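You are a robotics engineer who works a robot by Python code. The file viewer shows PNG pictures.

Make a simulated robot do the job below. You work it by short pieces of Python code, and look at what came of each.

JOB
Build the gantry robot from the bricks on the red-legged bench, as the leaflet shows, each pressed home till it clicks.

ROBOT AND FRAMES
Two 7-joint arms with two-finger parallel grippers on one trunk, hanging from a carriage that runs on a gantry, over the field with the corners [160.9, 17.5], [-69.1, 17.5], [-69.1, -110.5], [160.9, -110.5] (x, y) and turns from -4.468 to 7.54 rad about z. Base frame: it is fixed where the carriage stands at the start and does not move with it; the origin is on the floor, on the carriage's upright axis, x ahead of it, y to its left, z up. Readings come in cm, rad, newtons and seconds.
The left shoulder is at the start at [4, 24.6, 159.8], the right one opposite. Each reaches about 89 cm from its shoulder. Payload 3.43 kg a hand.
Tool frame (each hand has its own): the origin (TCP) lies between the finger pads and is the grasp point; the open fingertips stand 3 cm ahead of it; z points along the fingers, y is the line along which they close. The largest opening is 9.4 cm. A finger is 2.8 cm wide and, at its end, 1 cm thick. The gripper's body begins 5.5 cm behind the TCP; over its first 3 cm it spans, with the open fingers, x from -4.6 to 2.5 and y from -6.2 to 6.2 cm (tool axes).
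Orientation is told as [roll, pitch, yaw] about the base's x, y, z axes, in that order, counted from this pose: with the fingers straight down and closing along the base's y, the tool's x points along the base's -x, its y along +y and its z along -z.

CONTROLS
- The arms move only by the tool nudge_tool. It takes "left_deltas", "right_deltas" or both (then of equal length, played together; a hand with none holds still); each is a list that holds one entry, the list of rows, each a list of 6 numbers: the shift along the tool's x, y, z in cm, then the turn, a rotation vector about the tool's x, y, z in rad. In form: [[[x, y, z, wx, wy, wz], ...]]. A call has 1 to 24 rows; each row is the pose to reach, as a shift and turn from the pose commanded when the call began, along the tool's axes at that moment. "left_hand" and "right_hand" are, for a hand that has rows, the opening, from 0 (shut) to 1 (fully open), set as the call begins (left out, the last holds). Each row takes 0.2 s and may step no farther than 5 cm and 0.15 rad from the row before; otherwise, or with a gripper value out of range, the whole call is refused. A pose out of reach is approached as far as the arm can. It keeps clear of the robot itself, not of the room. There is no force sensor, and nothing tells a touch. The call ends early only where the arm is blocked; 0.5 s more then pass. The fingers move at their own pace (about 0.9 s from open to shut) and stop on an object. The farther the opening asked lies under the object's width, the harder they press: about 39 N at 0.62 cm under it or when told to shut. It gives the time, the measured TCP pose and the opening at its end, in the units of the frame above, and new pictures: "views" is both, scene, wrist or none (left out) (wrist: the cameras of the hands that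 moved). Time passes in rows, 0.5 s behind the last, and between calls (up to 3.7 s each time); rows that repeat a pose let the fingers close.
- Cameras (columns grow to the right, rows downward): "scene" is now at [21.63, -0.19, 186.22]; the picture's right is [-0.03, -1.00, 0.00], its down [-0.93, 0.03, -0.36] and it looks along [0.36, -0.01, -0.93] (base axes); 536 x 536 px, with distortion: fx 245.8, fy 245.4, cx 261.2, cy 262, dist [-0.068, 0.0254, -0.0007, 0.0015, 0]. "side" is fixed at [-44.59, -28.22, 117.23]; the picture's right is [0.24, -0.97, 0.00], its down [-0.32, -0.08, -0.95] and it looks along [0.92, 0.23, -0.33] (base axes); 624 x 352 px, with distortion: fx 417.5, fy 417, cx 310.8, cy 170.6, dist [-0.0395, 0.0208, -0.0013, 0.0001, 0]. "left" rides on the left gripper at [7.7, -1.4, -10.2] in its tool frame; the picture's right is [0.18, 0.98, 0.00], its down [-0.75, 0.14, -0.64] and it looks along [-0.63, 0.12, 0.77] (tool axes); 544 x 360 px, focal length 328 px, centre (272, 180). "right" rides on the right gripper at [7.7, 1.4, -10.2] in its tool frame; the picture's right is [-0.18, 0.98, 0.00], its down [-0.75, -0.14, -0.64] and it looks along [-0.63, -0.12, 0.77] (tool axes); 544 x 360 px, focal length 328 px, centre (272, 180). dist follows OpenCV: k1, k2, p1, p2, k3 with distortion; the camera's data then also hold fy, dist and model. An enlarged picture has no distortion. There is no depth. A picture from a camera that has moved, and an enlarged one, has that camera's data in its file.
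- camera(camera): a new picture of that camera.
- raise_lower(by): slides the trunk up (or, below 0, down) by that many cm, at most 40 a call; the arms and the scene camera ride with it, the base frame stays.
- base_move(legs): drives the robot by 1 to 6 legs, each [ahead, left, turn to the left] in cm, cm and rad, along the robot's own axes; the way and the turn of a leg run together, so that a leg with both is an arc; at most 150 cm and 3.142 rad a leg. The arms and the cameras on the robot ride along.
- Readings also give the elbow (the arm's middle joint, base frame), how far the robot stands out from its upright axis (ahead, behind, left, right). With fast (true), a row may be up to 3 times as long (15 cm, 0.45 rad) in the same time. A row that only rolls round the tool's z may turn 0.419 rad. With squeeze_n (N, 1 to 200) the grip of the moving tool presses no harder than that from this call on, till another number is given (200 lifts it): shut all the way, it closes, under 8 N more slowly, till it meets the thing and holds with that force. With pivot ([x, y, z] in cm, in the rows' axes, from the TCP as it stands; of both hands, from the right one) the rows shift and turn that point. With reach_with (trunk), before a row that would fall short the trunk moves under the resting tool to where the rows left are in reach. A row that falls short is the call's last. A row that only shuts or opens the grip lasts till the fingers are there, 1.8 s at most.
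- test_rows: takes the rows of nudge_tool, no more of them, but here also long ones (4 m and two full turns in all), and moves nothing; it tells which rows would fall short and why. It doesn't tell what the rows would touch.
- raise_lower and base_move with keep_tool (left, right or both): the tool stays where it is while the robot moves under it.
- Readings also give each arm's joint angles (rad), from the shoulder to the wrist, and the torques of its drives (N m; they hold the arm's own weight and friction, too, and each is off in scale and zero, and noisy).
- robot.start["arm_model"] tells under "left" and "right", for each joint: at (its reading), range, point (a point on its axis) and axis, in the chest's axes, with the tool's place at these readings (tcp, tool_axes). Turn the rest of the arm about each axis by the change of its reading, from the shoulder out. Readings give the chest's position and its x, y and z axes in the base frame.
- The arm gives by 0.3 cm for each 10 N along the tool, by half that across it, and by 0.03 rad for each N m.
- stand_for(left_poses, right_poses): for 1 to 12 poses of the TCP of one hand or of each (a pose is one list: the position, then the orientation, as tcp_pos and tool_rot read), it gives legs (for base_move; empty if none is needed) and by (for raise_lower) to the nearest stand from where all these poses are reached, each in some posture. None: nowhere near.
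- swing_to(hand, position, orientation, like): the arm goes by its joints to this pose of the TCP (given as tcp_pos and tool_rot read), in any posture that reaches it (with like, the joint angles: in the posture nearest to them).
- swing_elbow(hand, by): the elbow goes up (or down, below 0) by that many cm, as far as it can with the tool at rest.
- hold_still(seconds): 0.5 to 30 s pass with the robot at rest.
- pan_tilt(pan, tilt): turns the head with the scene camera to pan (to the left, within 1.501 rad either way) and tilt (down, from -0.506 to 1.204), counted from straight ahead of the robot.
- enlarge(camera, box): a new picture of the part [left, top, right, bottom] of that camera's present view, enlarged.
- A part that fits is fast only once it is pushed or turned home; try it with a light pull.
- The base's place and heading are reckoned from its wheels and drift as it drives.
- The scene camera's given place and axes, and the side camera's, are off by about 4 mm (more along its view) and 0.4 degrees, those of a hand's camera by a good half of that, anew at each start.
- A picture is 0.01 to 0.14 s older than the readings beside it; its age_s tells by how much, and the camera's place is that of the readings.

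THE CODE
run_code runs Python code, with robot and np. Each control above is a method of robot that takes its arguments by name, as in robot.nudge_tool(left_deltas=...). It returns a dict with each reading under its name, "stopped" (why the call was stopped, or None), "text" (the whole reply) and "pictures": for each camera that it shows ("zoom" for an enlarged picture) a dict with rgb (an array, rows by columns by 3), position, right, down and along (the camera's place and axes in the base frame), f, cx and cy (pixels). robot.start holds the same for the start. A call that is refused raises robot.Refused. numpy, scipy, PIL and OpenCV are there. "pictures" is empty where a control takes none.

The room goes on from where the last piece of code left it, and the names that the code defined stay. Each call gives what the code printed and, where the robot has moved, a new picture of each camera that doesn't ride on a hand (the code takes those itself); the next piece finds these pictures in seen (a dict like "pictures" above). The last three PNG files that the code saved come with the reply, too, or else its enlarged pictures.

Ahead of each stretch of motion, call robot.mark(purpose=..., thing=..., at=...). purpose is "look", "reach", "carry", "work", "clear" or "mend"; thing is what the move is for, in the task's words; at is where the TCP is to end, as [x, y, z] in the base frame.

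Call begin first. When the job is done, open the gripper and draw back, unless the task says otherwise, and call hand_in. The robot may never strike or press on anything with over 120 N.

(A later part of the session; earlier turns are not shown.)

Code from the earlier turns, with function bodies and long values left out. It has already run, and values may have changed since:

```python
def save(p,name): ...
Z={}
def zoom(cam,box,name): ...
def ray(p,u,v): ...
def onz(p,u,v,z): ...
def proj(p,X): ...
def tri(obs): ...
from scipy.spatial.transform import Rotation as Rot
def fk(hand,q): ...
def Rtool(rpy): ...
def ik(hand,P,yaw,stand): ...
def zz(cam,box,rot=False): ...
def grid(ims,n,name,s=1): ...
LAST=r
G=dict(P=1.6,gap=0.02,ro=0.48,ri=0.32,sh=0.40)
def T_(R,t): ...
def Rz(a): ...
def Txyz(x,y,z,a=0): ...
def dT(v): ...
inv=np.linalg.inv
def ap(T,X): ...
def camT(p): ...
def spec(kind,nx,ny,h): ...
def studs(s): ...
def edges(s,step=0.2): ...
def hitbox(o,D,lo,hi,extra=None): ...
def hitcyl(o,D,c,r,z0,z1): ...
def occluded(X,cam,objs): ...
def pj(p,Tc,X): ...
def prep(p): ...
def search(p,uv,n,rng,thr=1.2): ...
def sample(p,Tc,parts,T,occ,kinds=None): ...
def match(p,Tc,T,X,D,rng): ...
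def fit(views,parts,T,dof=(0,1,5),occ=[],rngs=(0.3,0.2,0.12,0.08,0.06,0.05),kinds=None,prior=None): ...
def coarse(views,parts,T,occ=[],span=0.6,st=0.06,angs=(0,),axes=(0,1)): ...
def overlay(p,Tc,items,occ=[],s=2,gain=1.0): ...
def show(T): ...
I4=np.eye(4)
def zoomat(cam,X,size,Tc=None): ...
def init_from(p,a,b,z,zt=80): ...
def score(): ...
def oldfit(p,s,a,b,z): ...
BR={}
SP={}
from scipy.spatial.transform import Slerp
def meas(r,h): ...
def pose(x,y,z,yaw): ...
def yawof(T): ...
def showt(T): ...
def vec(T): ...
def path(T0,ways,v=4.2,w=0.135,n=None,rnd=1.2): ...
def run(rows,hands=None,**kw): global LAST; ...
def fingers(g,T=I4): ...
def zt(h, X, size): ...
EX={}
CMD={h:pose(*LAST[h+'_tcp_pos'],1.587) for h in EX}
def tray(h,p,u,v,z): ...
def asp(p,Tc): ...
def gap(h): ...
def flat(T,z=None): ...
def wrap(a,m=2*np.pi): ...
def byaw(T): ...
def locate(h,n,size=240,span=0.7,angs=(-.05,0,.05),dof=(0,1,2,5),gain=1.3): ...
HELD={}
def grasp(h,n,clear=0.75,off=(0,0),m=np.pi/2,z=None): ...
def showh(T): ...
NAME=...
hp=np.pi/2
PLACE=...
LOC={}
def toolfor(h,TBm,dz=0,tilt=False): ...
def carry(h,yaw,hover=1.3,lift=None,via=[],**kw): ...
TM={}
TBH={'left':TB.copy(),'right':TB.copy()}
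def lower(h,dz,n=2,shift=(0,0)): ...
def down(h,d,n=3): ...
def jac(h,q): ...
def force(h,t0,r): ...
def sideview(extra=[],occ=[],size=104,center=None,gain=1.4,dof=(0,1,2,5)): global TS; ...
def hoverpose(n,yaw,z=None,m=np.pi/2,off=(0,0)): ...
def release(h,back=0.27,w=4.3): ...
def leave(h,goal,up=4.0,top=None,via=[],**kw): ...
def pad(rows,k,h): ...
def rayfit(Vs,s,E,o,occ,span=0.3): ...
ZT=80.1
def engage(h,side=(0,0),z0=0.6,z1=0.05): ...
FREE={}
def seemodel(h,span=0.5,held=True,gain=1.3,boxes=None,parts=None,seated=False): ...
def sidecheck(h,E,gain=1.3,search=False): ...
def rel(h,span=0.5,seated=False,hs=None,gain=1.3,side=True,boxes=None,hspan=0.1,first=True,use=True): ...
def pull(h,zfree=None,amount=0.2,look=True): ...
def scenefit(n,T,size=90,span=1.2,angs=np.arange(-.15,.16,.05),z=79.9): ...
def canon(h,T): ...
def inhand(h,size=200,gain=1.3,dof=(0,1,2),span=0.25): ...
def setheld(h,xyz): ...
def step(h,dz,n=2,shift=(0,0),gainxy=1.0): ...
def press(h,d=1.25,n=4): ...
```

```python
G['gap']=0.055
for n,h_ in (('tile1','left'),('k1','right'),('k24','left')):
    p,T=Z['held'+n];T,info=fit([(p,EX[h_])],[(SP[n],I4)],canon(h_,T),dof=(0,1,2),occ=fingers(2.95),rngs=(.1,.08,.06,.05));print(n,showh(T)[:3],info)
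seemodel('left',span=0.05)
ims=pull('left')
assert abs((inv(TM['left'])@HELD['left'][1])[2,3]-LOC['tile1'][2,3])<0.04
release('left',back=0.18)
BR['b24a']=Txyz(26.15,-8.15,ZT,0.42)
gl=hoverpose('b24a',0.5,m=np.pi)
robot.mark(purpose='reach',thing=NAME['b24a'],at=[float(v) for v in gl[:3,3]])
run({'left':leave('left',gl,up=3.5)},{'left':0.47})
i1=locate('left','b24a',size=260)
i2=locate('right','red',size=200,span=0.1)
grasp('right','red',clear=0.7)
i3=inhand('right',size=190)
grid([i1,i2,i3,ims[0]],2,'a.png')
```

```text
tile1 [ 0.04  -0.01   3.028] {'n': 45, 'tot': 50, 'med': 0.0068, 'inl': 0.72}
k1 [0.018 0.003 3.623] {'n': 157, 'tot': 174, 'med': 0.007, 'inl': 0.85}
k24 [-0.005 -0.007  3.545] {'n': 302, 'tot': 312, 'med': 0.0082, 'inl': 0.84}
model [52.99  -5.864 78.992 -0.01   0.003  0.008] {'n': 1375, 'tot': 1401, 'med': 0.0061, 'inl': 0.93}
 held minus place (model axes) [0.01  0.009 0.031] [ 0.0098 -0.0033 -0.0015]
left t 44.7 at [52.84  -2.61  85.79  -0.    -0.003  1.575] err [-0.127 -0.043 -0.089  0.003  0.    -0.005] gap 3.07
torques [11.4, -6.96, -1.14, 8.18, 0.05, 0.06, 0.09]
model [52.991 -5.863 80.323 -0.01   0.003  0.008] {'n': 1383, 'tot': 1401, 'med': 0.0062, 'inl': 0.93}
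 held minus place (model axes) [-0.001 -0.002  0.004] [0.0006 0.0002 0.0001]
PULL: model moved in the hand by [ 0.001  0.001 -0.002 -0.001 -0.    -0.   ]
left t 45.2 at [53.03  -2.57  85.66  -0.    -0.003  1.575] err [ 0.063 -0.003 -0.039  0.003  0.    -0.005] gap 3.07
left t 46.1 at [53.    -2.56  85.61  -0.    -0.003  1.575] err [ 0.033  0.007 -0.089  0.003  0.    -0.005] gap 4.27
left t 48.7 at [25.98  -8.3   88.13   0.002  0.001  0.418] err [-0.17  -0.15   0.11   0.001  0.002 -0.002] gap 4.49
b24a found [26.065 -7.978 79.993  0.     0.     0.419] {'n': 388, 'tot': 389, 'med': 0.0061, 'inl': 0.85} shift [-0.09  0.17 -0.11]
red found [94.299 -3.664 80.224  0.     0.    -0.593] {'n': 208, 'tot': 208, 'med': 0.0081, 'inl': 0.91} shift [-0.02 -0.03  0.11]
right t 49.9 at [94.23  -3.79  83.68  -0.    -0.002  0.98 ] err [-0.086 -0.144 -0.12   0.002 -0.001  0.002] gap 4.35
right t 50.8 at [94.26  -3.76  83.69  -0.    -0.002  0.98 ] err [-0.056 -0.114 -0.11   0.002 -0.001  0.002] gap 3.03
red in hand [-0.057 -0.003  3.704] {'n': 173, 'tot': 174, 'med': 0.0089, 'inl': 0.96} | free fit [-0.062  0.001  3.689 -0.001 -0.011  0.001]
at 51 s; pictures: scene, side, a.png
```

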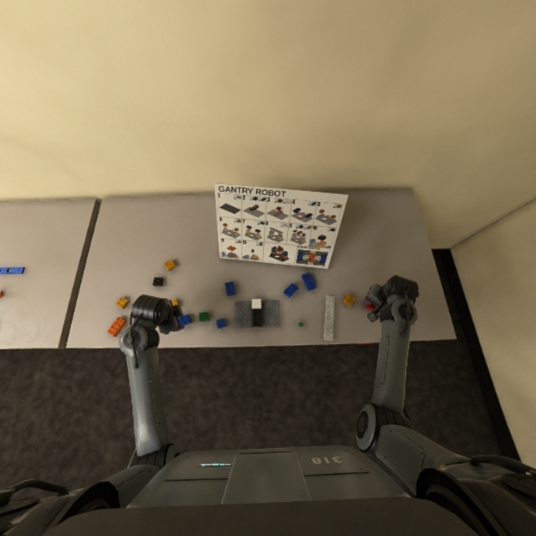

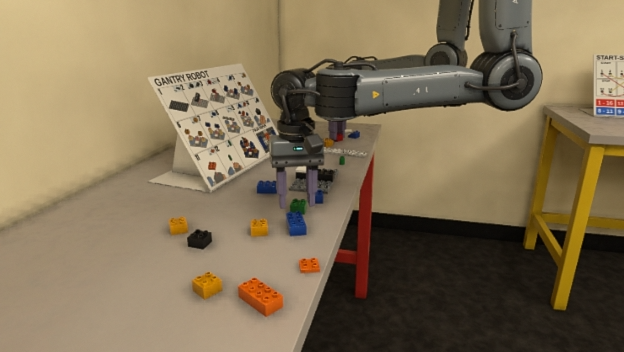

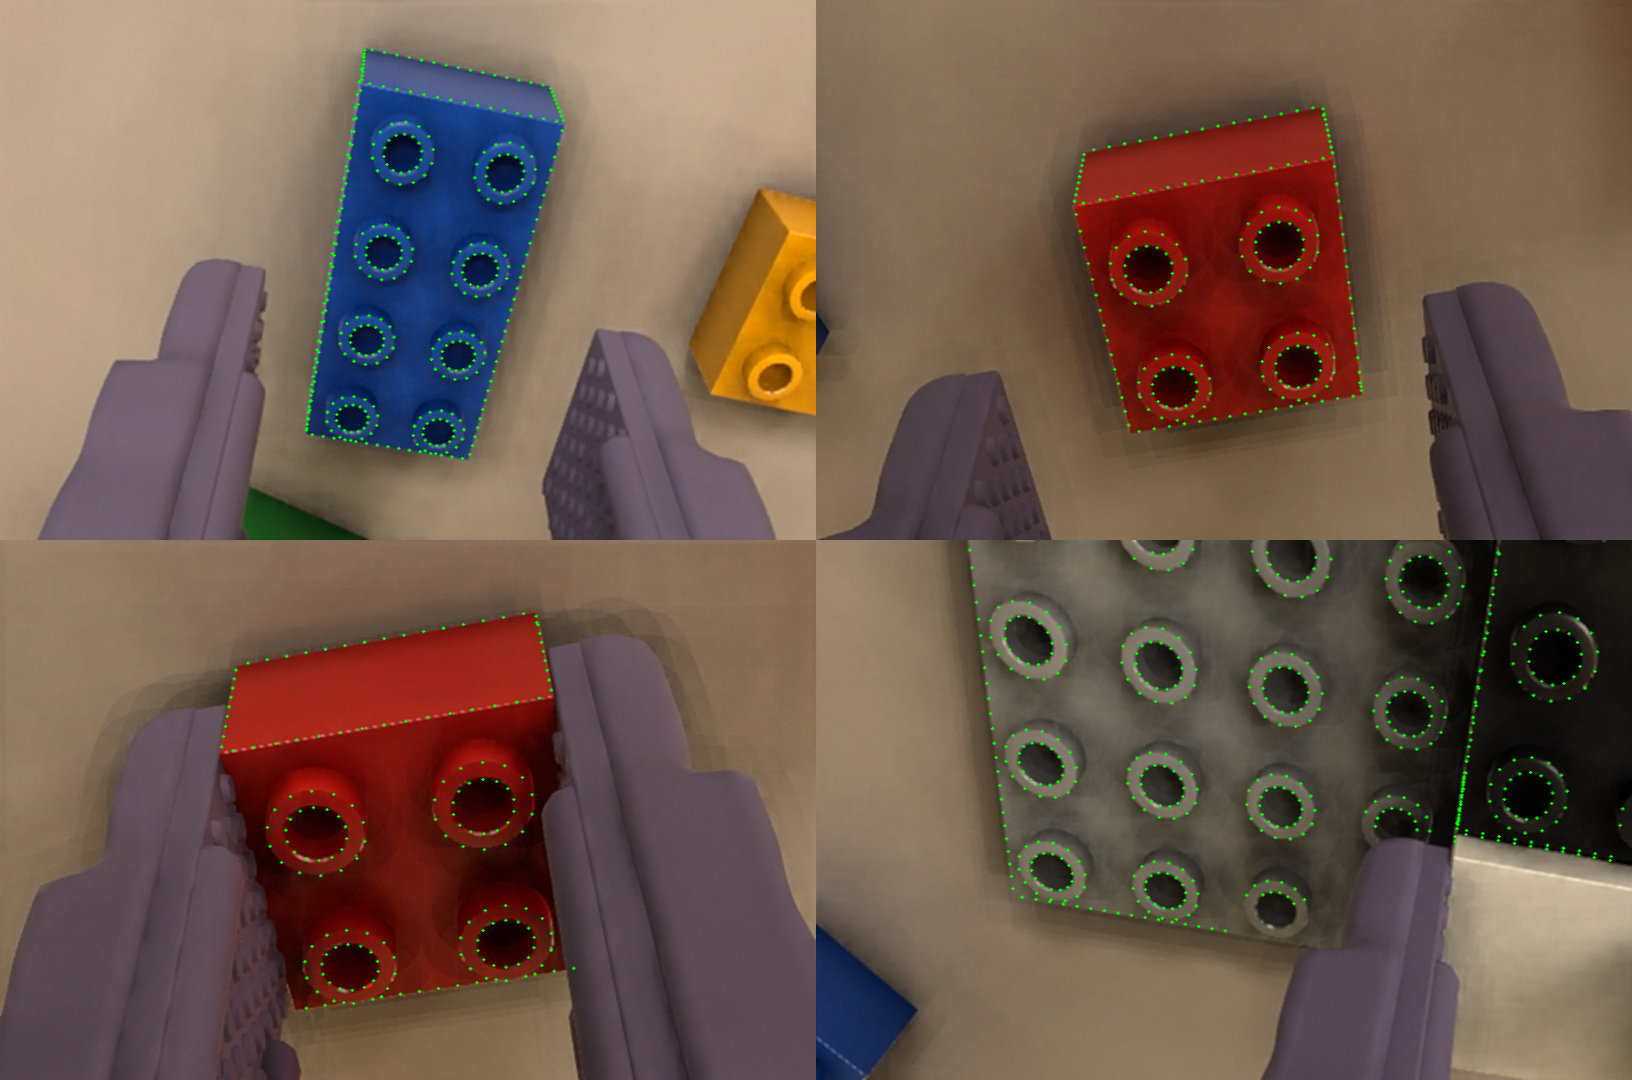

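```python
TS=Z['TS1'].copy()
TBH['right']=Txyz(53.05,-5.76,80.15,0.01)
carry('right',np.pi/2,hover=1.2,shift=(0,-0.15))
E=rel('right',span=0.4,side=False)
assert abs(E[2,3]-LOC['red'][2,3]-1.2)<0.4
step('right',0.56,shift=(0,-0.1))
E=rel('right',span=0.2,first=False,side=False)
```

```text
right t 53.8 at [53.04  -5.95  87.57   0.001 -0.002  1.579] err [-0.009  0.017 -0.044  0.002  0.001 -0.002] gap 3.03
red in hand [-0.044 -0.002  3.683] {'n': 173, 'tot': 174, 'med': 0.009, 'inl': 0.93} | free fit [-0.044  0.018  3.66  -0.008 -0.01  -0.002]
model [52.929 -5.724 80.189 -0.002  0.002  0.007] {'n': 1445, 'tot': 1458, 'med': 0.0063, 'inl': 0.92}
 held minus place (model axes) [ 0.114 -0.208  1.182] [ 0.0022 -0.0015  0.0034]
 FINAL held minus place [ 0.114 -0.208  1.182] in hand [-0.044 -0.002  3.683  0.     0.     0.   ]
step [-0.116  0.106 -0.622] -0.0034
right t 54.5 at [52.9   -5.94  86.83   0.001 -0.002  1.579] err [-0.033 -0.08  -0.162  0.002  0.001  0.002] gap 3.03
force [0.7 0.4 0.5]
model [53.055 -5.789 80.154 -0.002  0.001  0.004] {'n': 1442, 'tot': 1467, 'med': 0.0061, 'inl': 0.92}
 held minus place (model axes) [-0.123 -0.035  0.595] [ 0.0022 -0.0005  0.0025]
 slip in the fingers [-0.  0.  0.] {'n': 173, 'tot': 174, 'med': 0.0091, 'inl': 0.91}
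 FINAL held minus place [-0.123 -0.035  0.595] in hand [-0.044 -0.002  3.683  0.     0.     0.   ]
at 55 s; pictures: scene, side, a.png
```

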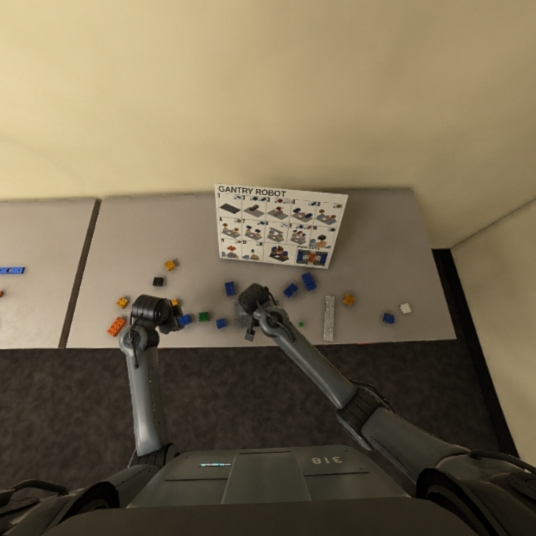

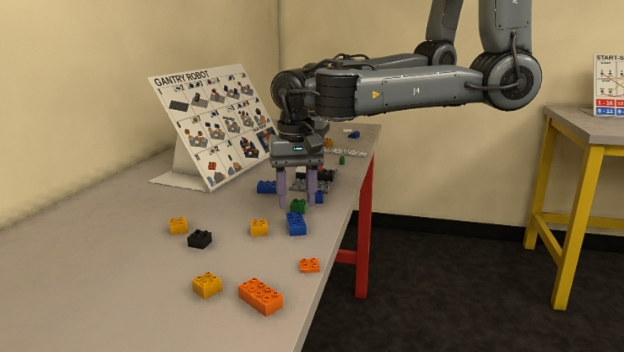

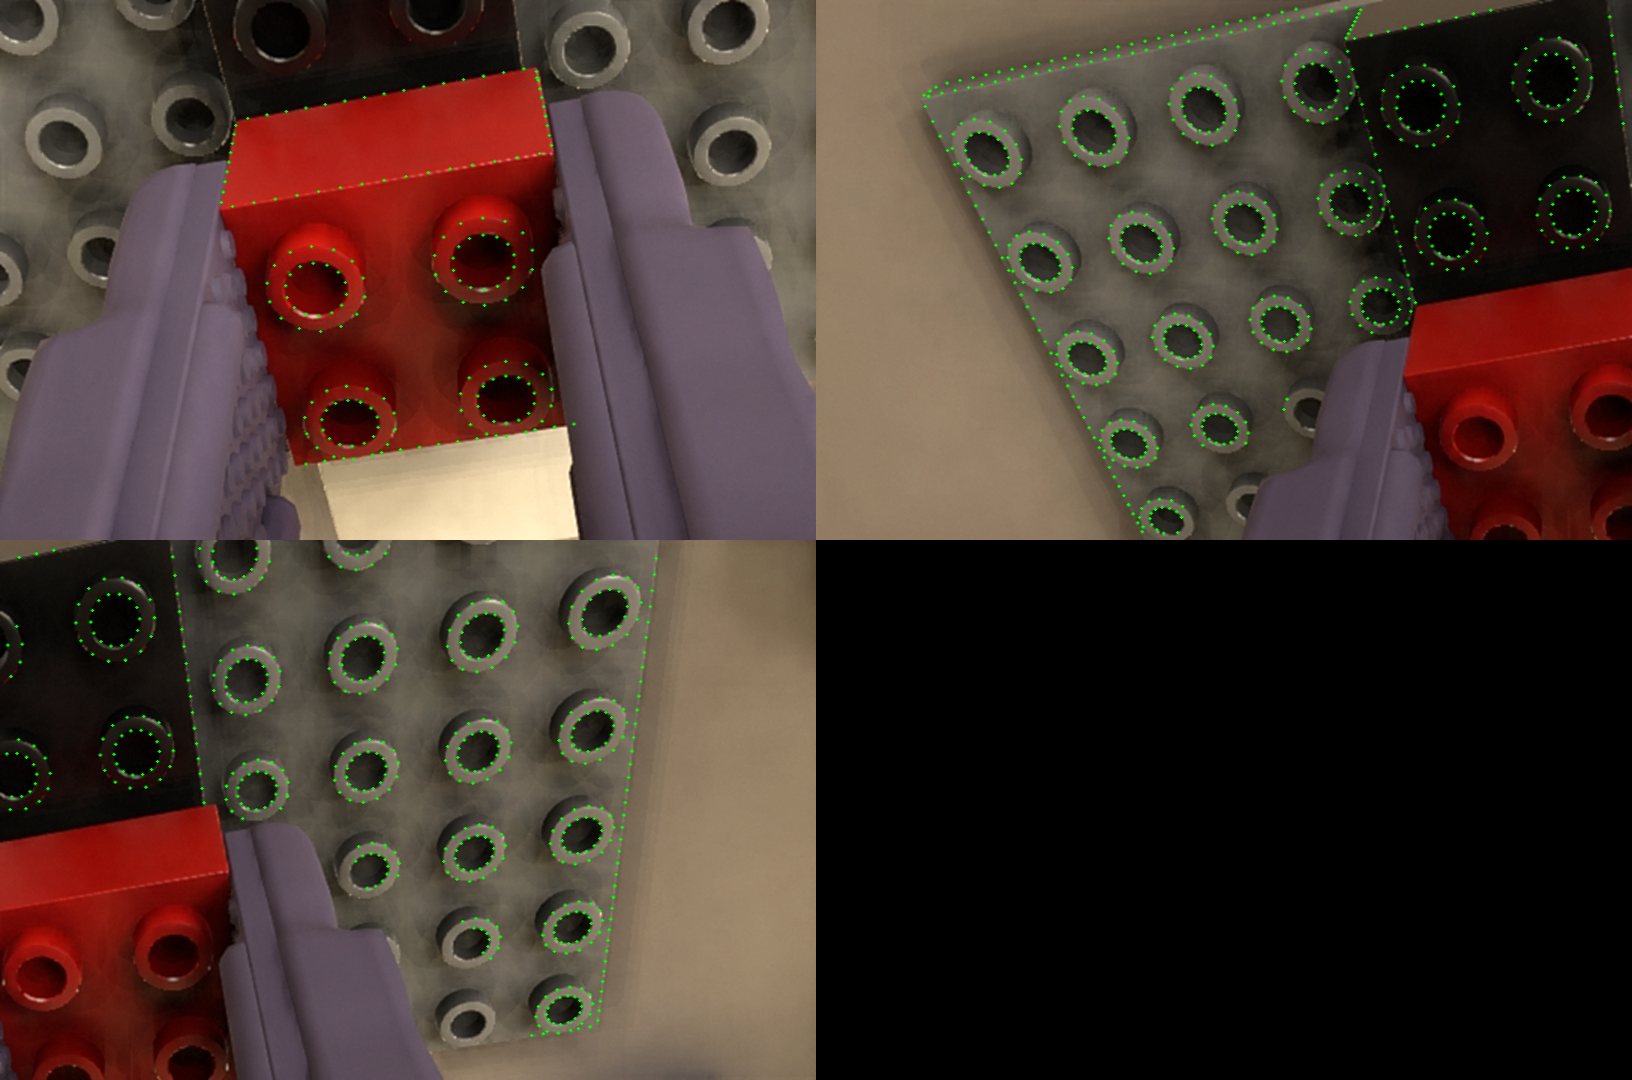

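```python
def engage(h,shift=(0,0),z1=0.1):
    n=HELD[h][0];W=CMD[h]@TM[h];TBH[h]=flat(W);cur=(inv(TM[h])@HELD[h][1])[2,3]-LOC[n][2,3];W2=W@Txyz(shift[0],shift[1],0)
    R=[toolfor(h,W2,z) for z in (max(0.53,(cur+0.5)/2),0.45,z1)]
    robot.mark(purpose='carry',thing=NAME[n],at=[float(v) for v in toolfor(h,W)[:3,3]])
    FREE[h]=LAST[h+'_joint torques'];print('engage',(R[-1][:3,3]-CMD[h][:3,3]).round(3))
    r=run({h:R});print('force',force(h,FREE[h],r))
engage('right',shift=(0,-0.01))
E=rel('right',span=0.2,first=False,side=False)
```

```text
engage [ 0.122  0.024 -0.495]
right t 55.4 at [53.07  -5.96  86.64   0.001 -0.004  1.579] err [ 0.015 -0.123  0.143  0.004  0.001  0.004] gap 3.03
force [ 1.1  1.7 -5.5]
model [53.046 -5.838 79.96  -0.003 -0.     0.004] {'n': 1437, 'tot': 1462, 'med': 0.0063, 'inl': 0.92}
 held minus place (model axes) [0.012 0.035 0.294] [ 0.0033  0.0002 -0.0003]
 slip in the fingers [0.    0.001 0.   ] {'n': 173, 'tot': 174, 'med': 0.0093, 'inl': 0.9}
 FINAL held minus place [0.012 0.035 0.294] in hand [-0.044 -0.002  3.683  0.     0.     0.   ]
at 55 s; pictures: scene, side, a.png
```

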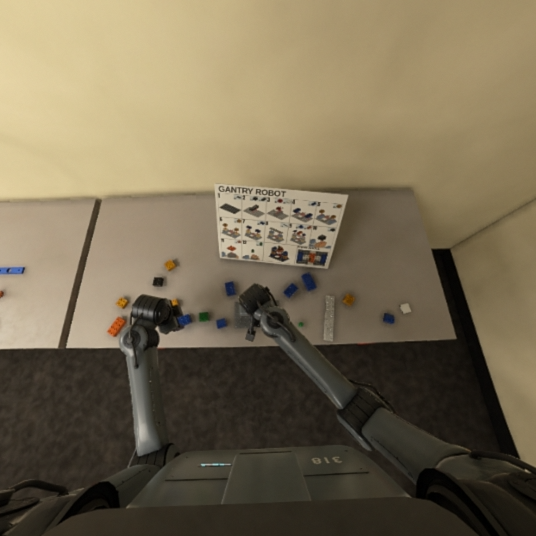

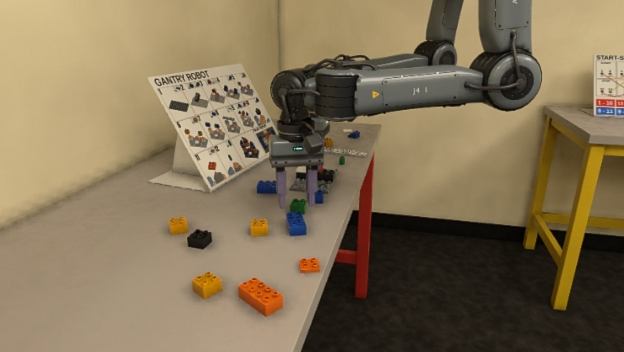

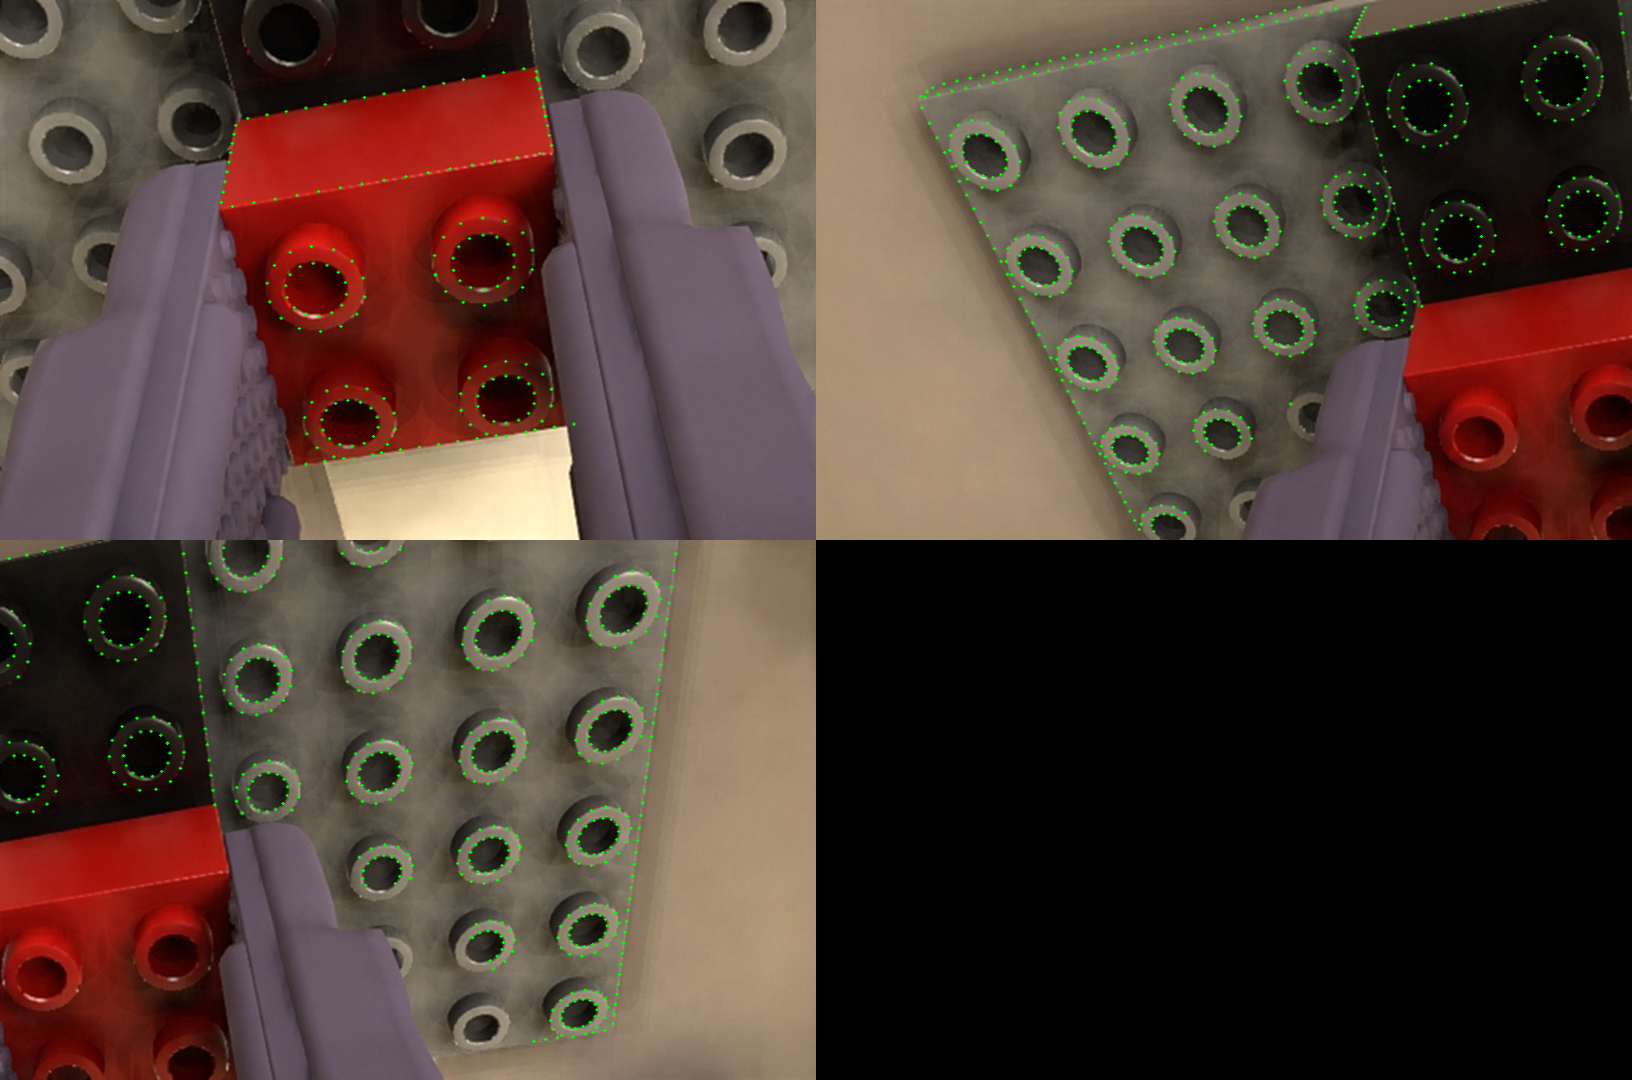

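```python
def err(h): 
    n=HELD[h][0];return (inv(TM[h])@HELD[h][1])[:3,3]-LOC[n][:3,3]
def finish(h,d=1.25,side=False,w=4.3,gain=1.3,boxes=None):
    e0=err(h);assert e0[2]<0.41,('not engaged',e0)
    press(h,d);rel(h,span=0.15,first=False,side=side,gain=gain,boxes=boxes);e1=err(h);print('DROP',round(e0[2]-e1[2],3))
    assert e1[2]<0.06 and e0[2]-e1[2]>0.27,'not home'
    pull(h);e=err(h);assert abs(e[2])<0.05,'came off'
    W=CMD[h]@TM[h];z=TBH[h][2,3];release(h,back=max(0,W[2,3]-z),w=w);settb(h,W)
OFFH=np.array([0.06,0.09,0.03])  # right minus left
def settb(h,W):
    z=TBH[h][2,3];TBH[h]=flat(W,z);o='left' if h=='right' else 'right';zo=TBH[o][2,3]
    TBH[o]=flat(W,zo);TBH[o][:2,3]+=OFFH[:2]*(1 if o=='right' else -1)
finish('right')
BR['tile2'][:3,3]+=[-0.3,-0.33,0];BR['s2'][:3,3]+=[-0.28,-0.33,0];BR['y4'][:3,3]+=[-0.25,-0.3,0]
gr=hoverpose('tile2',1.5);print(showt(gr))
robot.mark(purpose='reach',thing=NAME['tile2'],at=[float(v) for v in gr[:3,3]])
run({'right':leave('right',gr,up=3.2)},{'right':0.5})
i1=locate('right','tile2',size=200,gain=1);grid([i1],1,'b.png')
```

```text
right t 56.3 at [53.    -5.76  86.35  -0.002 -0.001  1.579] err [-0.055  0.077  1.103  0.001 -0.002  0.004] gap 3.03
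torques [3.99, -1.9, 0.76, 1.29, -0.14, 1.58, 0.02]
force [  5.6   4.9 -28.3]
model [53.038 -5.834 79.041 -0.001  0.003  0.004] {'n': 1451, 'tot': 1467, 'med': 0.0063, 'inl': 0.92}
 held minus place (model axes) [ 0.01   0.039 -0.037] [ 0.0011 -0.0034 -0.0002]
 slip in the fingers [0.007 0.001 0.   ] {'n': 158, 'tot': 159, 'med': 0.0098, 'inl': 0.86}
 FINAL held minus place [ 0.01   0.039 -0.037] in hand [-0.044 -0.002  3.683  0.     0.     0.   ]
DROP 0.331
right t 57.1 at [53.    -5.99  86.34   0.002 -0.003  1.579] err [-0.055 -0.153 -0.221  0.003  0.002  0.004] gap 3.03
torques [9.68, -6.58, 0.9, 8.93, -0.22, 0.12, -0.03]
model [53.037 -5.832 80.349 -0.001  0.003  0.004] {'n': 1452, 'tot': 1467, 'med': 0.0064, 'inl': 0.93}
 held minus place (model axes) [ 0.002 -0.002  0.005] [-0.      0.0004  0.    ]
PULL: model moved in the hand by [-0.001  0.002 -0.005  0.    -0.    -0.   ]
right t 57.6 at [53.02  -6.01  86.31   0.002 -0.003  1.579] err [-0.035 -0.173 -0.055  0.003  0.002  0.004] gap 3.03
right t 58.6 at [53.01  -6.01  86.32   0.002 -0.003  1.579] err [-0.045 -0.173 -0.045  0.003  0.002  0.004] gap 4.34
[107.41   -5.247  86.74    0.      0.      1.768]
right t 62.3 at [107.36   -5.04   86.74   -0.002   0.      1.766] err [-0.05   0.207 -0.     0.    -0.002 -0.002] gap 4.74
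tile2 found [107.447  -5.559  80.158   0.      0.      0.19 ] {'n': 84, 'tot': 84, 'med': 0.0036, 'inl': 1.0} shift [ 0.04 -0.31  0.26]
at 62 s; pictures: scene, side, a.png, b.png
```

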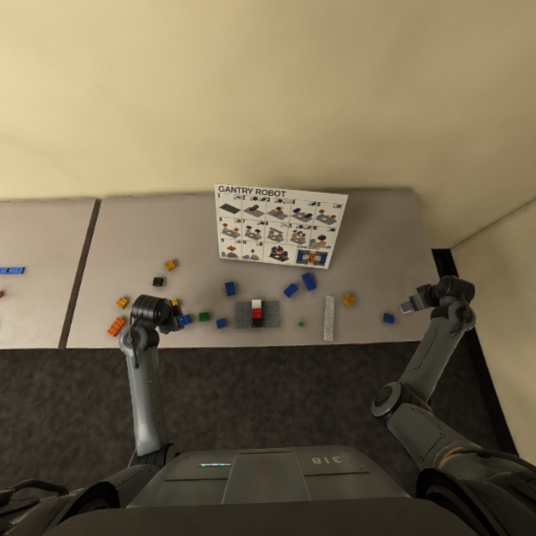

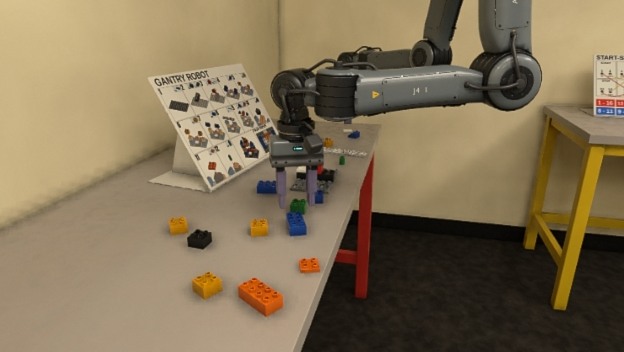

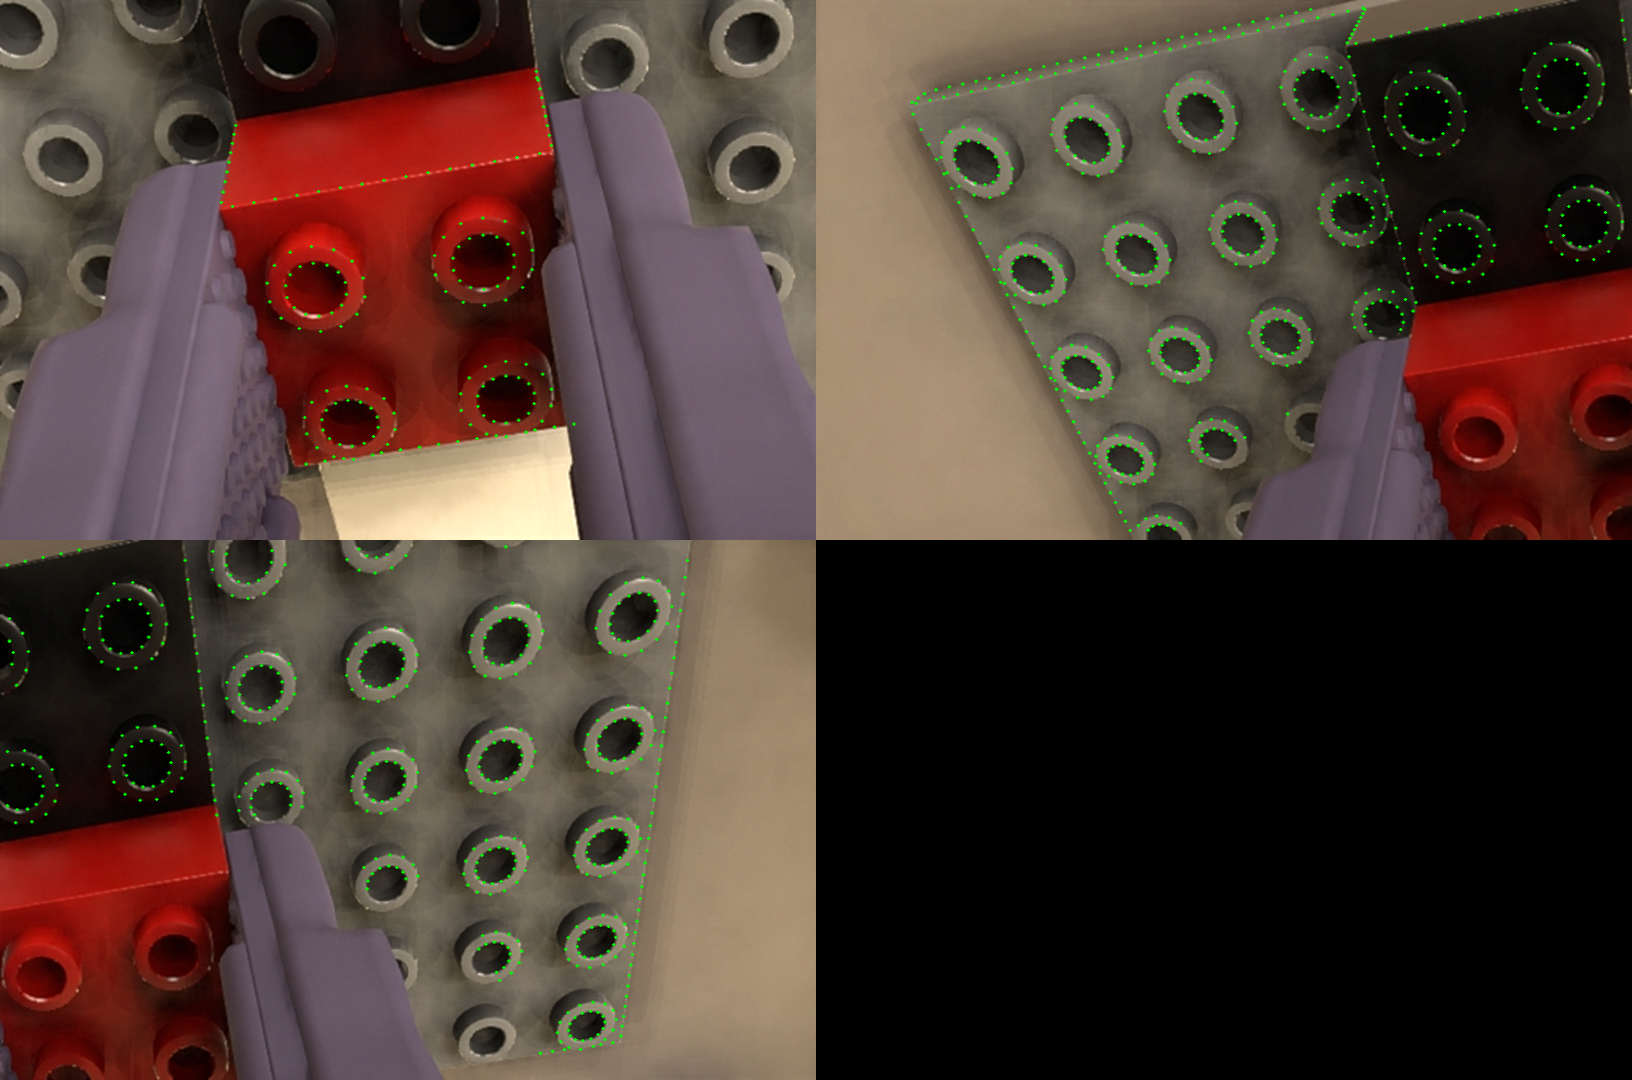

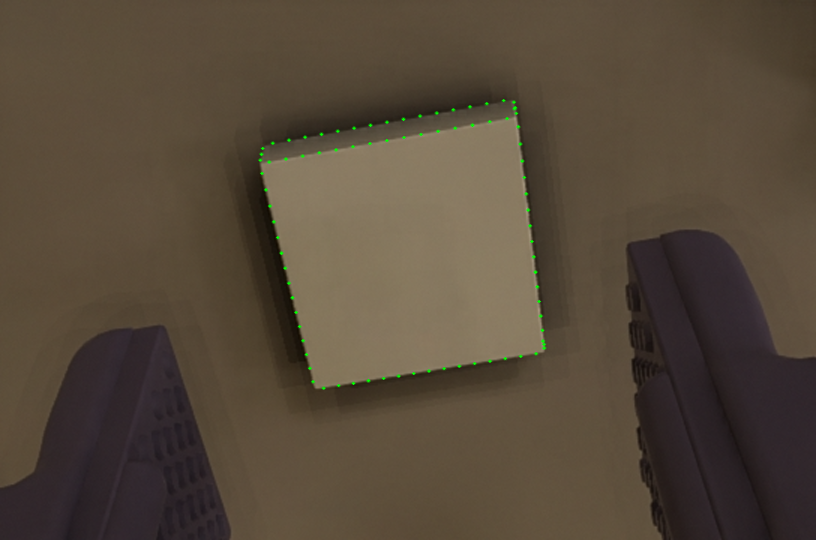

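```python
lib10=r'''
def carry(h,yaw,hover=0.75,lift=None,via=[],shift=(0,0),**kw):
    n,Th=HELD[h];x,y,z,a=PLACE[n];best=None
    for k in ([0] if SP[n]['kind']=='slope' else range(4) if SP[n]['nx']==SP[n]['ny'] else (0,2)):
        LOC[n]=Txyz(x,y,z,a+k*hp);e=abs(wrap(yawof(toolfor(h,TBH[h]))-yaw))
        if best is None or e<best[0]: best=(e,LOC[n])
    LOC[n]=best[1];assert best[0]<0.3,best
    goal=toolfor(h,TBH[h]@Txyz(shift[0],shift[1],0),hover);S=CMD[h].copy()
    def up(T,d): T=T.copy();T[2,3]+=d;return T
    top=max(goal[2,3]+2.2,S[2,3]+4.2) if lift is None else lift
    a=up(S,3.8);b=goal.copy();b[2,3]=top
    d=goal[:2,3]-S[:2,3];L=np.linalg.norm(d);a[:2,3]+=d/L*0.4;b[:2,3]-=d/L*0.8
    ways=[a]
    if top-a[2,3]>2 and not via:
        f=max(0.2,1-17/L)
        m=T_(Slerp([0,1],Rot.from_matrix([a[:3,:3],b[:3,:3]]))(f).as_matrix(),a[:3,3]+f*(b[:3,3]-a[:3,3]));m[2,3]=top;ways.append(m)
    rows=path(S,ways+via+[b,up(goal,1.0)],**kw)+[up(goal,0.45),up(goal,0.12),goal]
    assert len(rows)<=24,len(rows)
    robot.mark(purpose='carry',thing=NAME[n],at=[float(v) for v in toolfor(h,TBH[h])[:3,3]])
    return run({h:rows})
'''
open('lib10.py','w').write(lib10);exec(lib10)
grasp('right','tile2',clear=0.17,off=(0,-0.2))
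i=inhand('right',size=190,gain=1.3);grid([i],1,'b.png')
carry('right',np.pi/2,hover=0.75,shift=(0,-0.35))
E=rel('right',span=0.3,side=False,gain=1.1)
```

```text
right t 63.5 at [107.49   -5.65   83.26   -0.002   0.      1.766] err [ 0.006  0.093 -0.01   0.    -0.002  0.005] gap 4.74
right t 64.3 at [107.44   -5.73   83.32   -0.004   0.      1.766] err [-0.044  0.013  0.05   0.001 -0.004  0.005] gap 3.1
tile2 in hand [-0.254 -0.176  3.219] {'n': 71, 'tot': 78, 'med': 0.0053, 'inl': 0.79} | free fit [-0.344 -0.19   3.364 -0.024 -0.033 -0.018]
right t 68.3 at [52.75  -9.65  86.65  -0.004 -0.002  1.574] err [-0.127 -0.013 -0.033  0.002 -0.004 -0.001] gap 3.1
tile2 in hand [-0.258 -0.178  3.219] {'n': 69, 'tot': 78, 'med': 0.0069, 'inl': 0.78} | free fit [-0.19  -0.199  3.114 -0.024  0.019 -0.018]
model [53.062 -5.799 80.15  -0.001  0.006  0.011] {'n': 1086, 'tot': 1123, 'med': 0.0081, 'inl': 0.78}
 held minus place (model axes) [-0.066 -0.382  0.751] [ 0.0007 -0.0057 -0.0067]
 FINAL held minus place [-0.066 -0.382  0.751] in hand [-0.258 -0.178  3.219  0.     0.     0.   ]
at 68 s; pictures: scene, side, b.png, a.png
```

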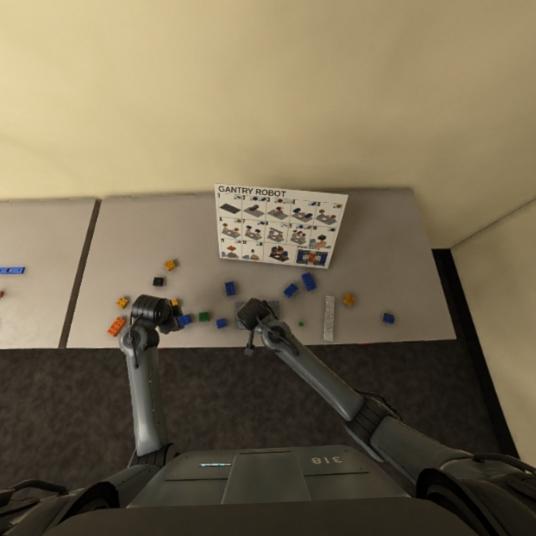

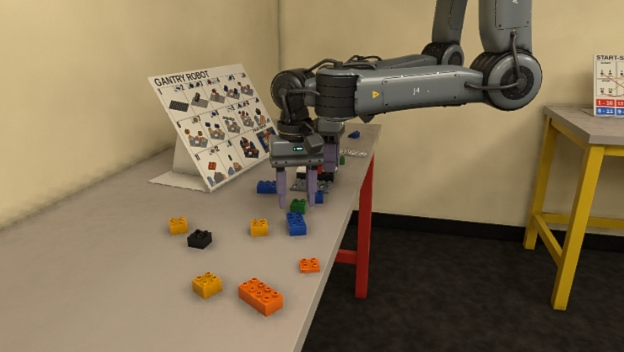

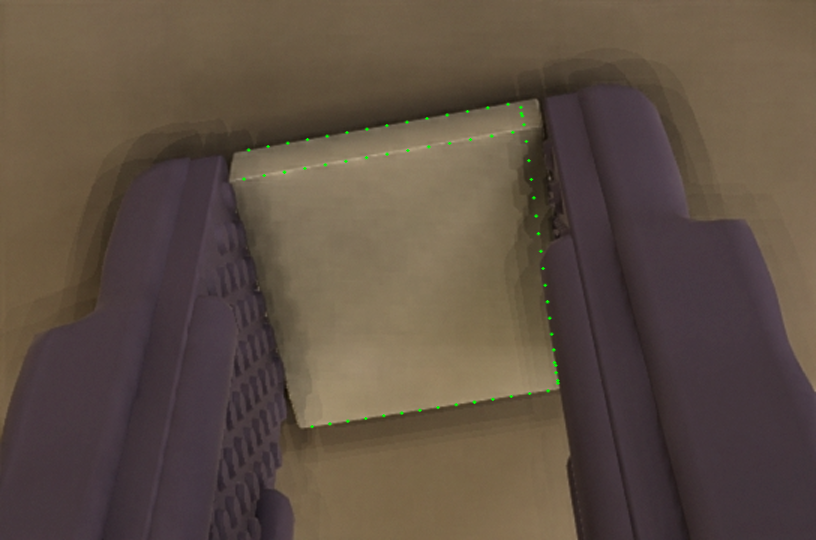

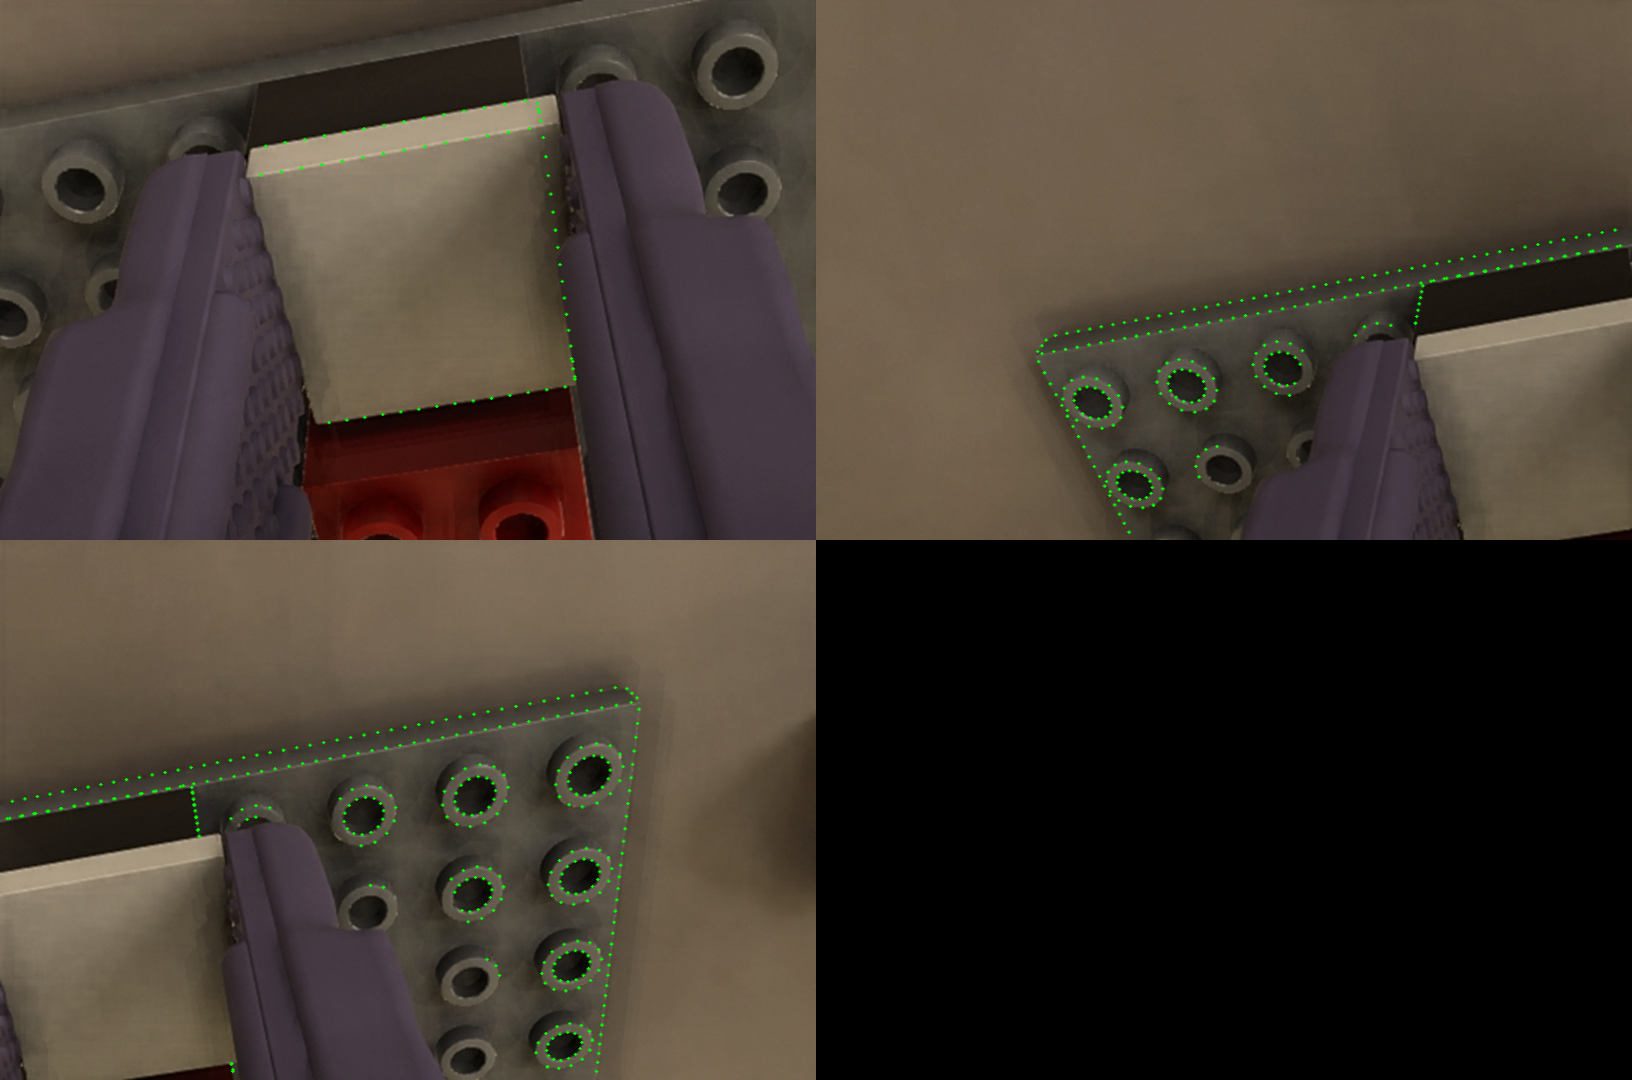

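```python
def inhand(h,size=200,gain=1.3,dof=(0,1,2),span=0.25):
    n,T=HELD[h];s=SP[n];T=canon(h,T);T[1,3]=0;p=zt(h,ap(T,np.array([0,0,s['h']/2])),size);V=[(p,EX[h])];oc=fingers(gap(h)-0.1)
    best=None
    for dx in np.arange(-span,span+1e-6,0.1):
        A=T.copy();A[0,3]+=dx
        A,info=fit(V,[(s,I4)],A,dof=dof,occ=oc,rngs=(.1,.08,.06,.06,.05))
        sc_=info['inl']-2*max(0,abs(A[1,3])-0.04)
        if best is None or sc_>best[0]: best=(sc_,A,info)
    _,T,info=best;HELD[h]=(n,T)
    T6,i6=fit(V,[(s,I4)],T,dof=range(6),occ=oc,rngs=(.1,.08,.06,.05))
    print(n,'in hand',showh(T)[:3],info,'| free fit',showh(T6));Z['held'+n]=(p,T)
    return overlay(p,EX[h],[([(s,I4)],T)],oc,s=1.5,gain=gain)
E=rel('right',span=0.1,side=True,use=False,gain=1.1,hspan=0.1,boxes=[[80,40,320,200],[224,40,464,200],[80,120,320,280],[224,120,464,280]])
```

```text
Traceback (most recent call last):
  File "code46", line 14, in <module>
    E=rel('right',span=0.1,side=True,use=False,gain=1.1,hspan=0.1,boxes=[[80,40,320,200],[224,40,464,200],[80,120,320,280],[224,120,464,280]])
  File "code46", line 7, in inhand
    A,info=fit(V,[(s,I4)],A,dof=dof,occ=oc,rngs=(.1,.08,.06,.06,.05))
           ~~~^^^^^^^^^^^^^^^^^^^^^^^^^^^^^^^^^^^^^^^^^^^^^^^^^^^^^^^
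ValueError: need at least one array to concatenate
at 68 s; pictures: 348_zoom.png
```

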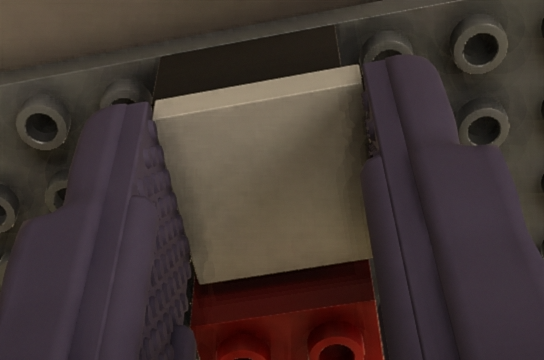

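```python
src=open('lib.py').read()
s=src[src.index('def fit('):src.index('def coarse')].replace("            return r\n","            return r if raw else np.r_[r,0.03*v]\n")
exec(s)
BX=[[80,40,320,200],[224,40,464,200],[80,120,320,280],[224,120,464,280]]
E=rel('right',span=0.1,side=True,use=False,gain=1.1,hspan=0.1,boxes=BX)
```

```text
tile2 in hand [-0.258 -0.001  3.219] {'n': 45, 'tot': 46, 'med': 0.0055, 'inl': 0.98} | free fit [-0.187  0.008  3.109 -0.007  0.019 -0.007]
model [53.062 -5.799 80.156 -0.     0.006  0.011] {'n': 1397, 'tot': 1440, 'med': 0.0106, 'inl': 0.73}
 held minus place (model axes) [-0.243 -0.378  0.746] [ 0.0001 -0.0055 -0.0068]
 side model [53.614 -5.111 79.591  0.     0.     0.01 ] {'n': 1081, 'tot': 1391, 'med': 0.0227, 'inl': 0.43}
 side view would shift by [-0.009 -0.056  0.094] 37 [11.3 12.2 12.7 13.3 13.7 13.5 12.1 10.7  9.6  8.9  8.3  7.7  7.3]
 FINAL held minus place [-0.243 -0.378  0.746] in hand [-0.258 -0.001  3.219  0.    -0.     0.   ]
at 68 s; pictures: a.png
```

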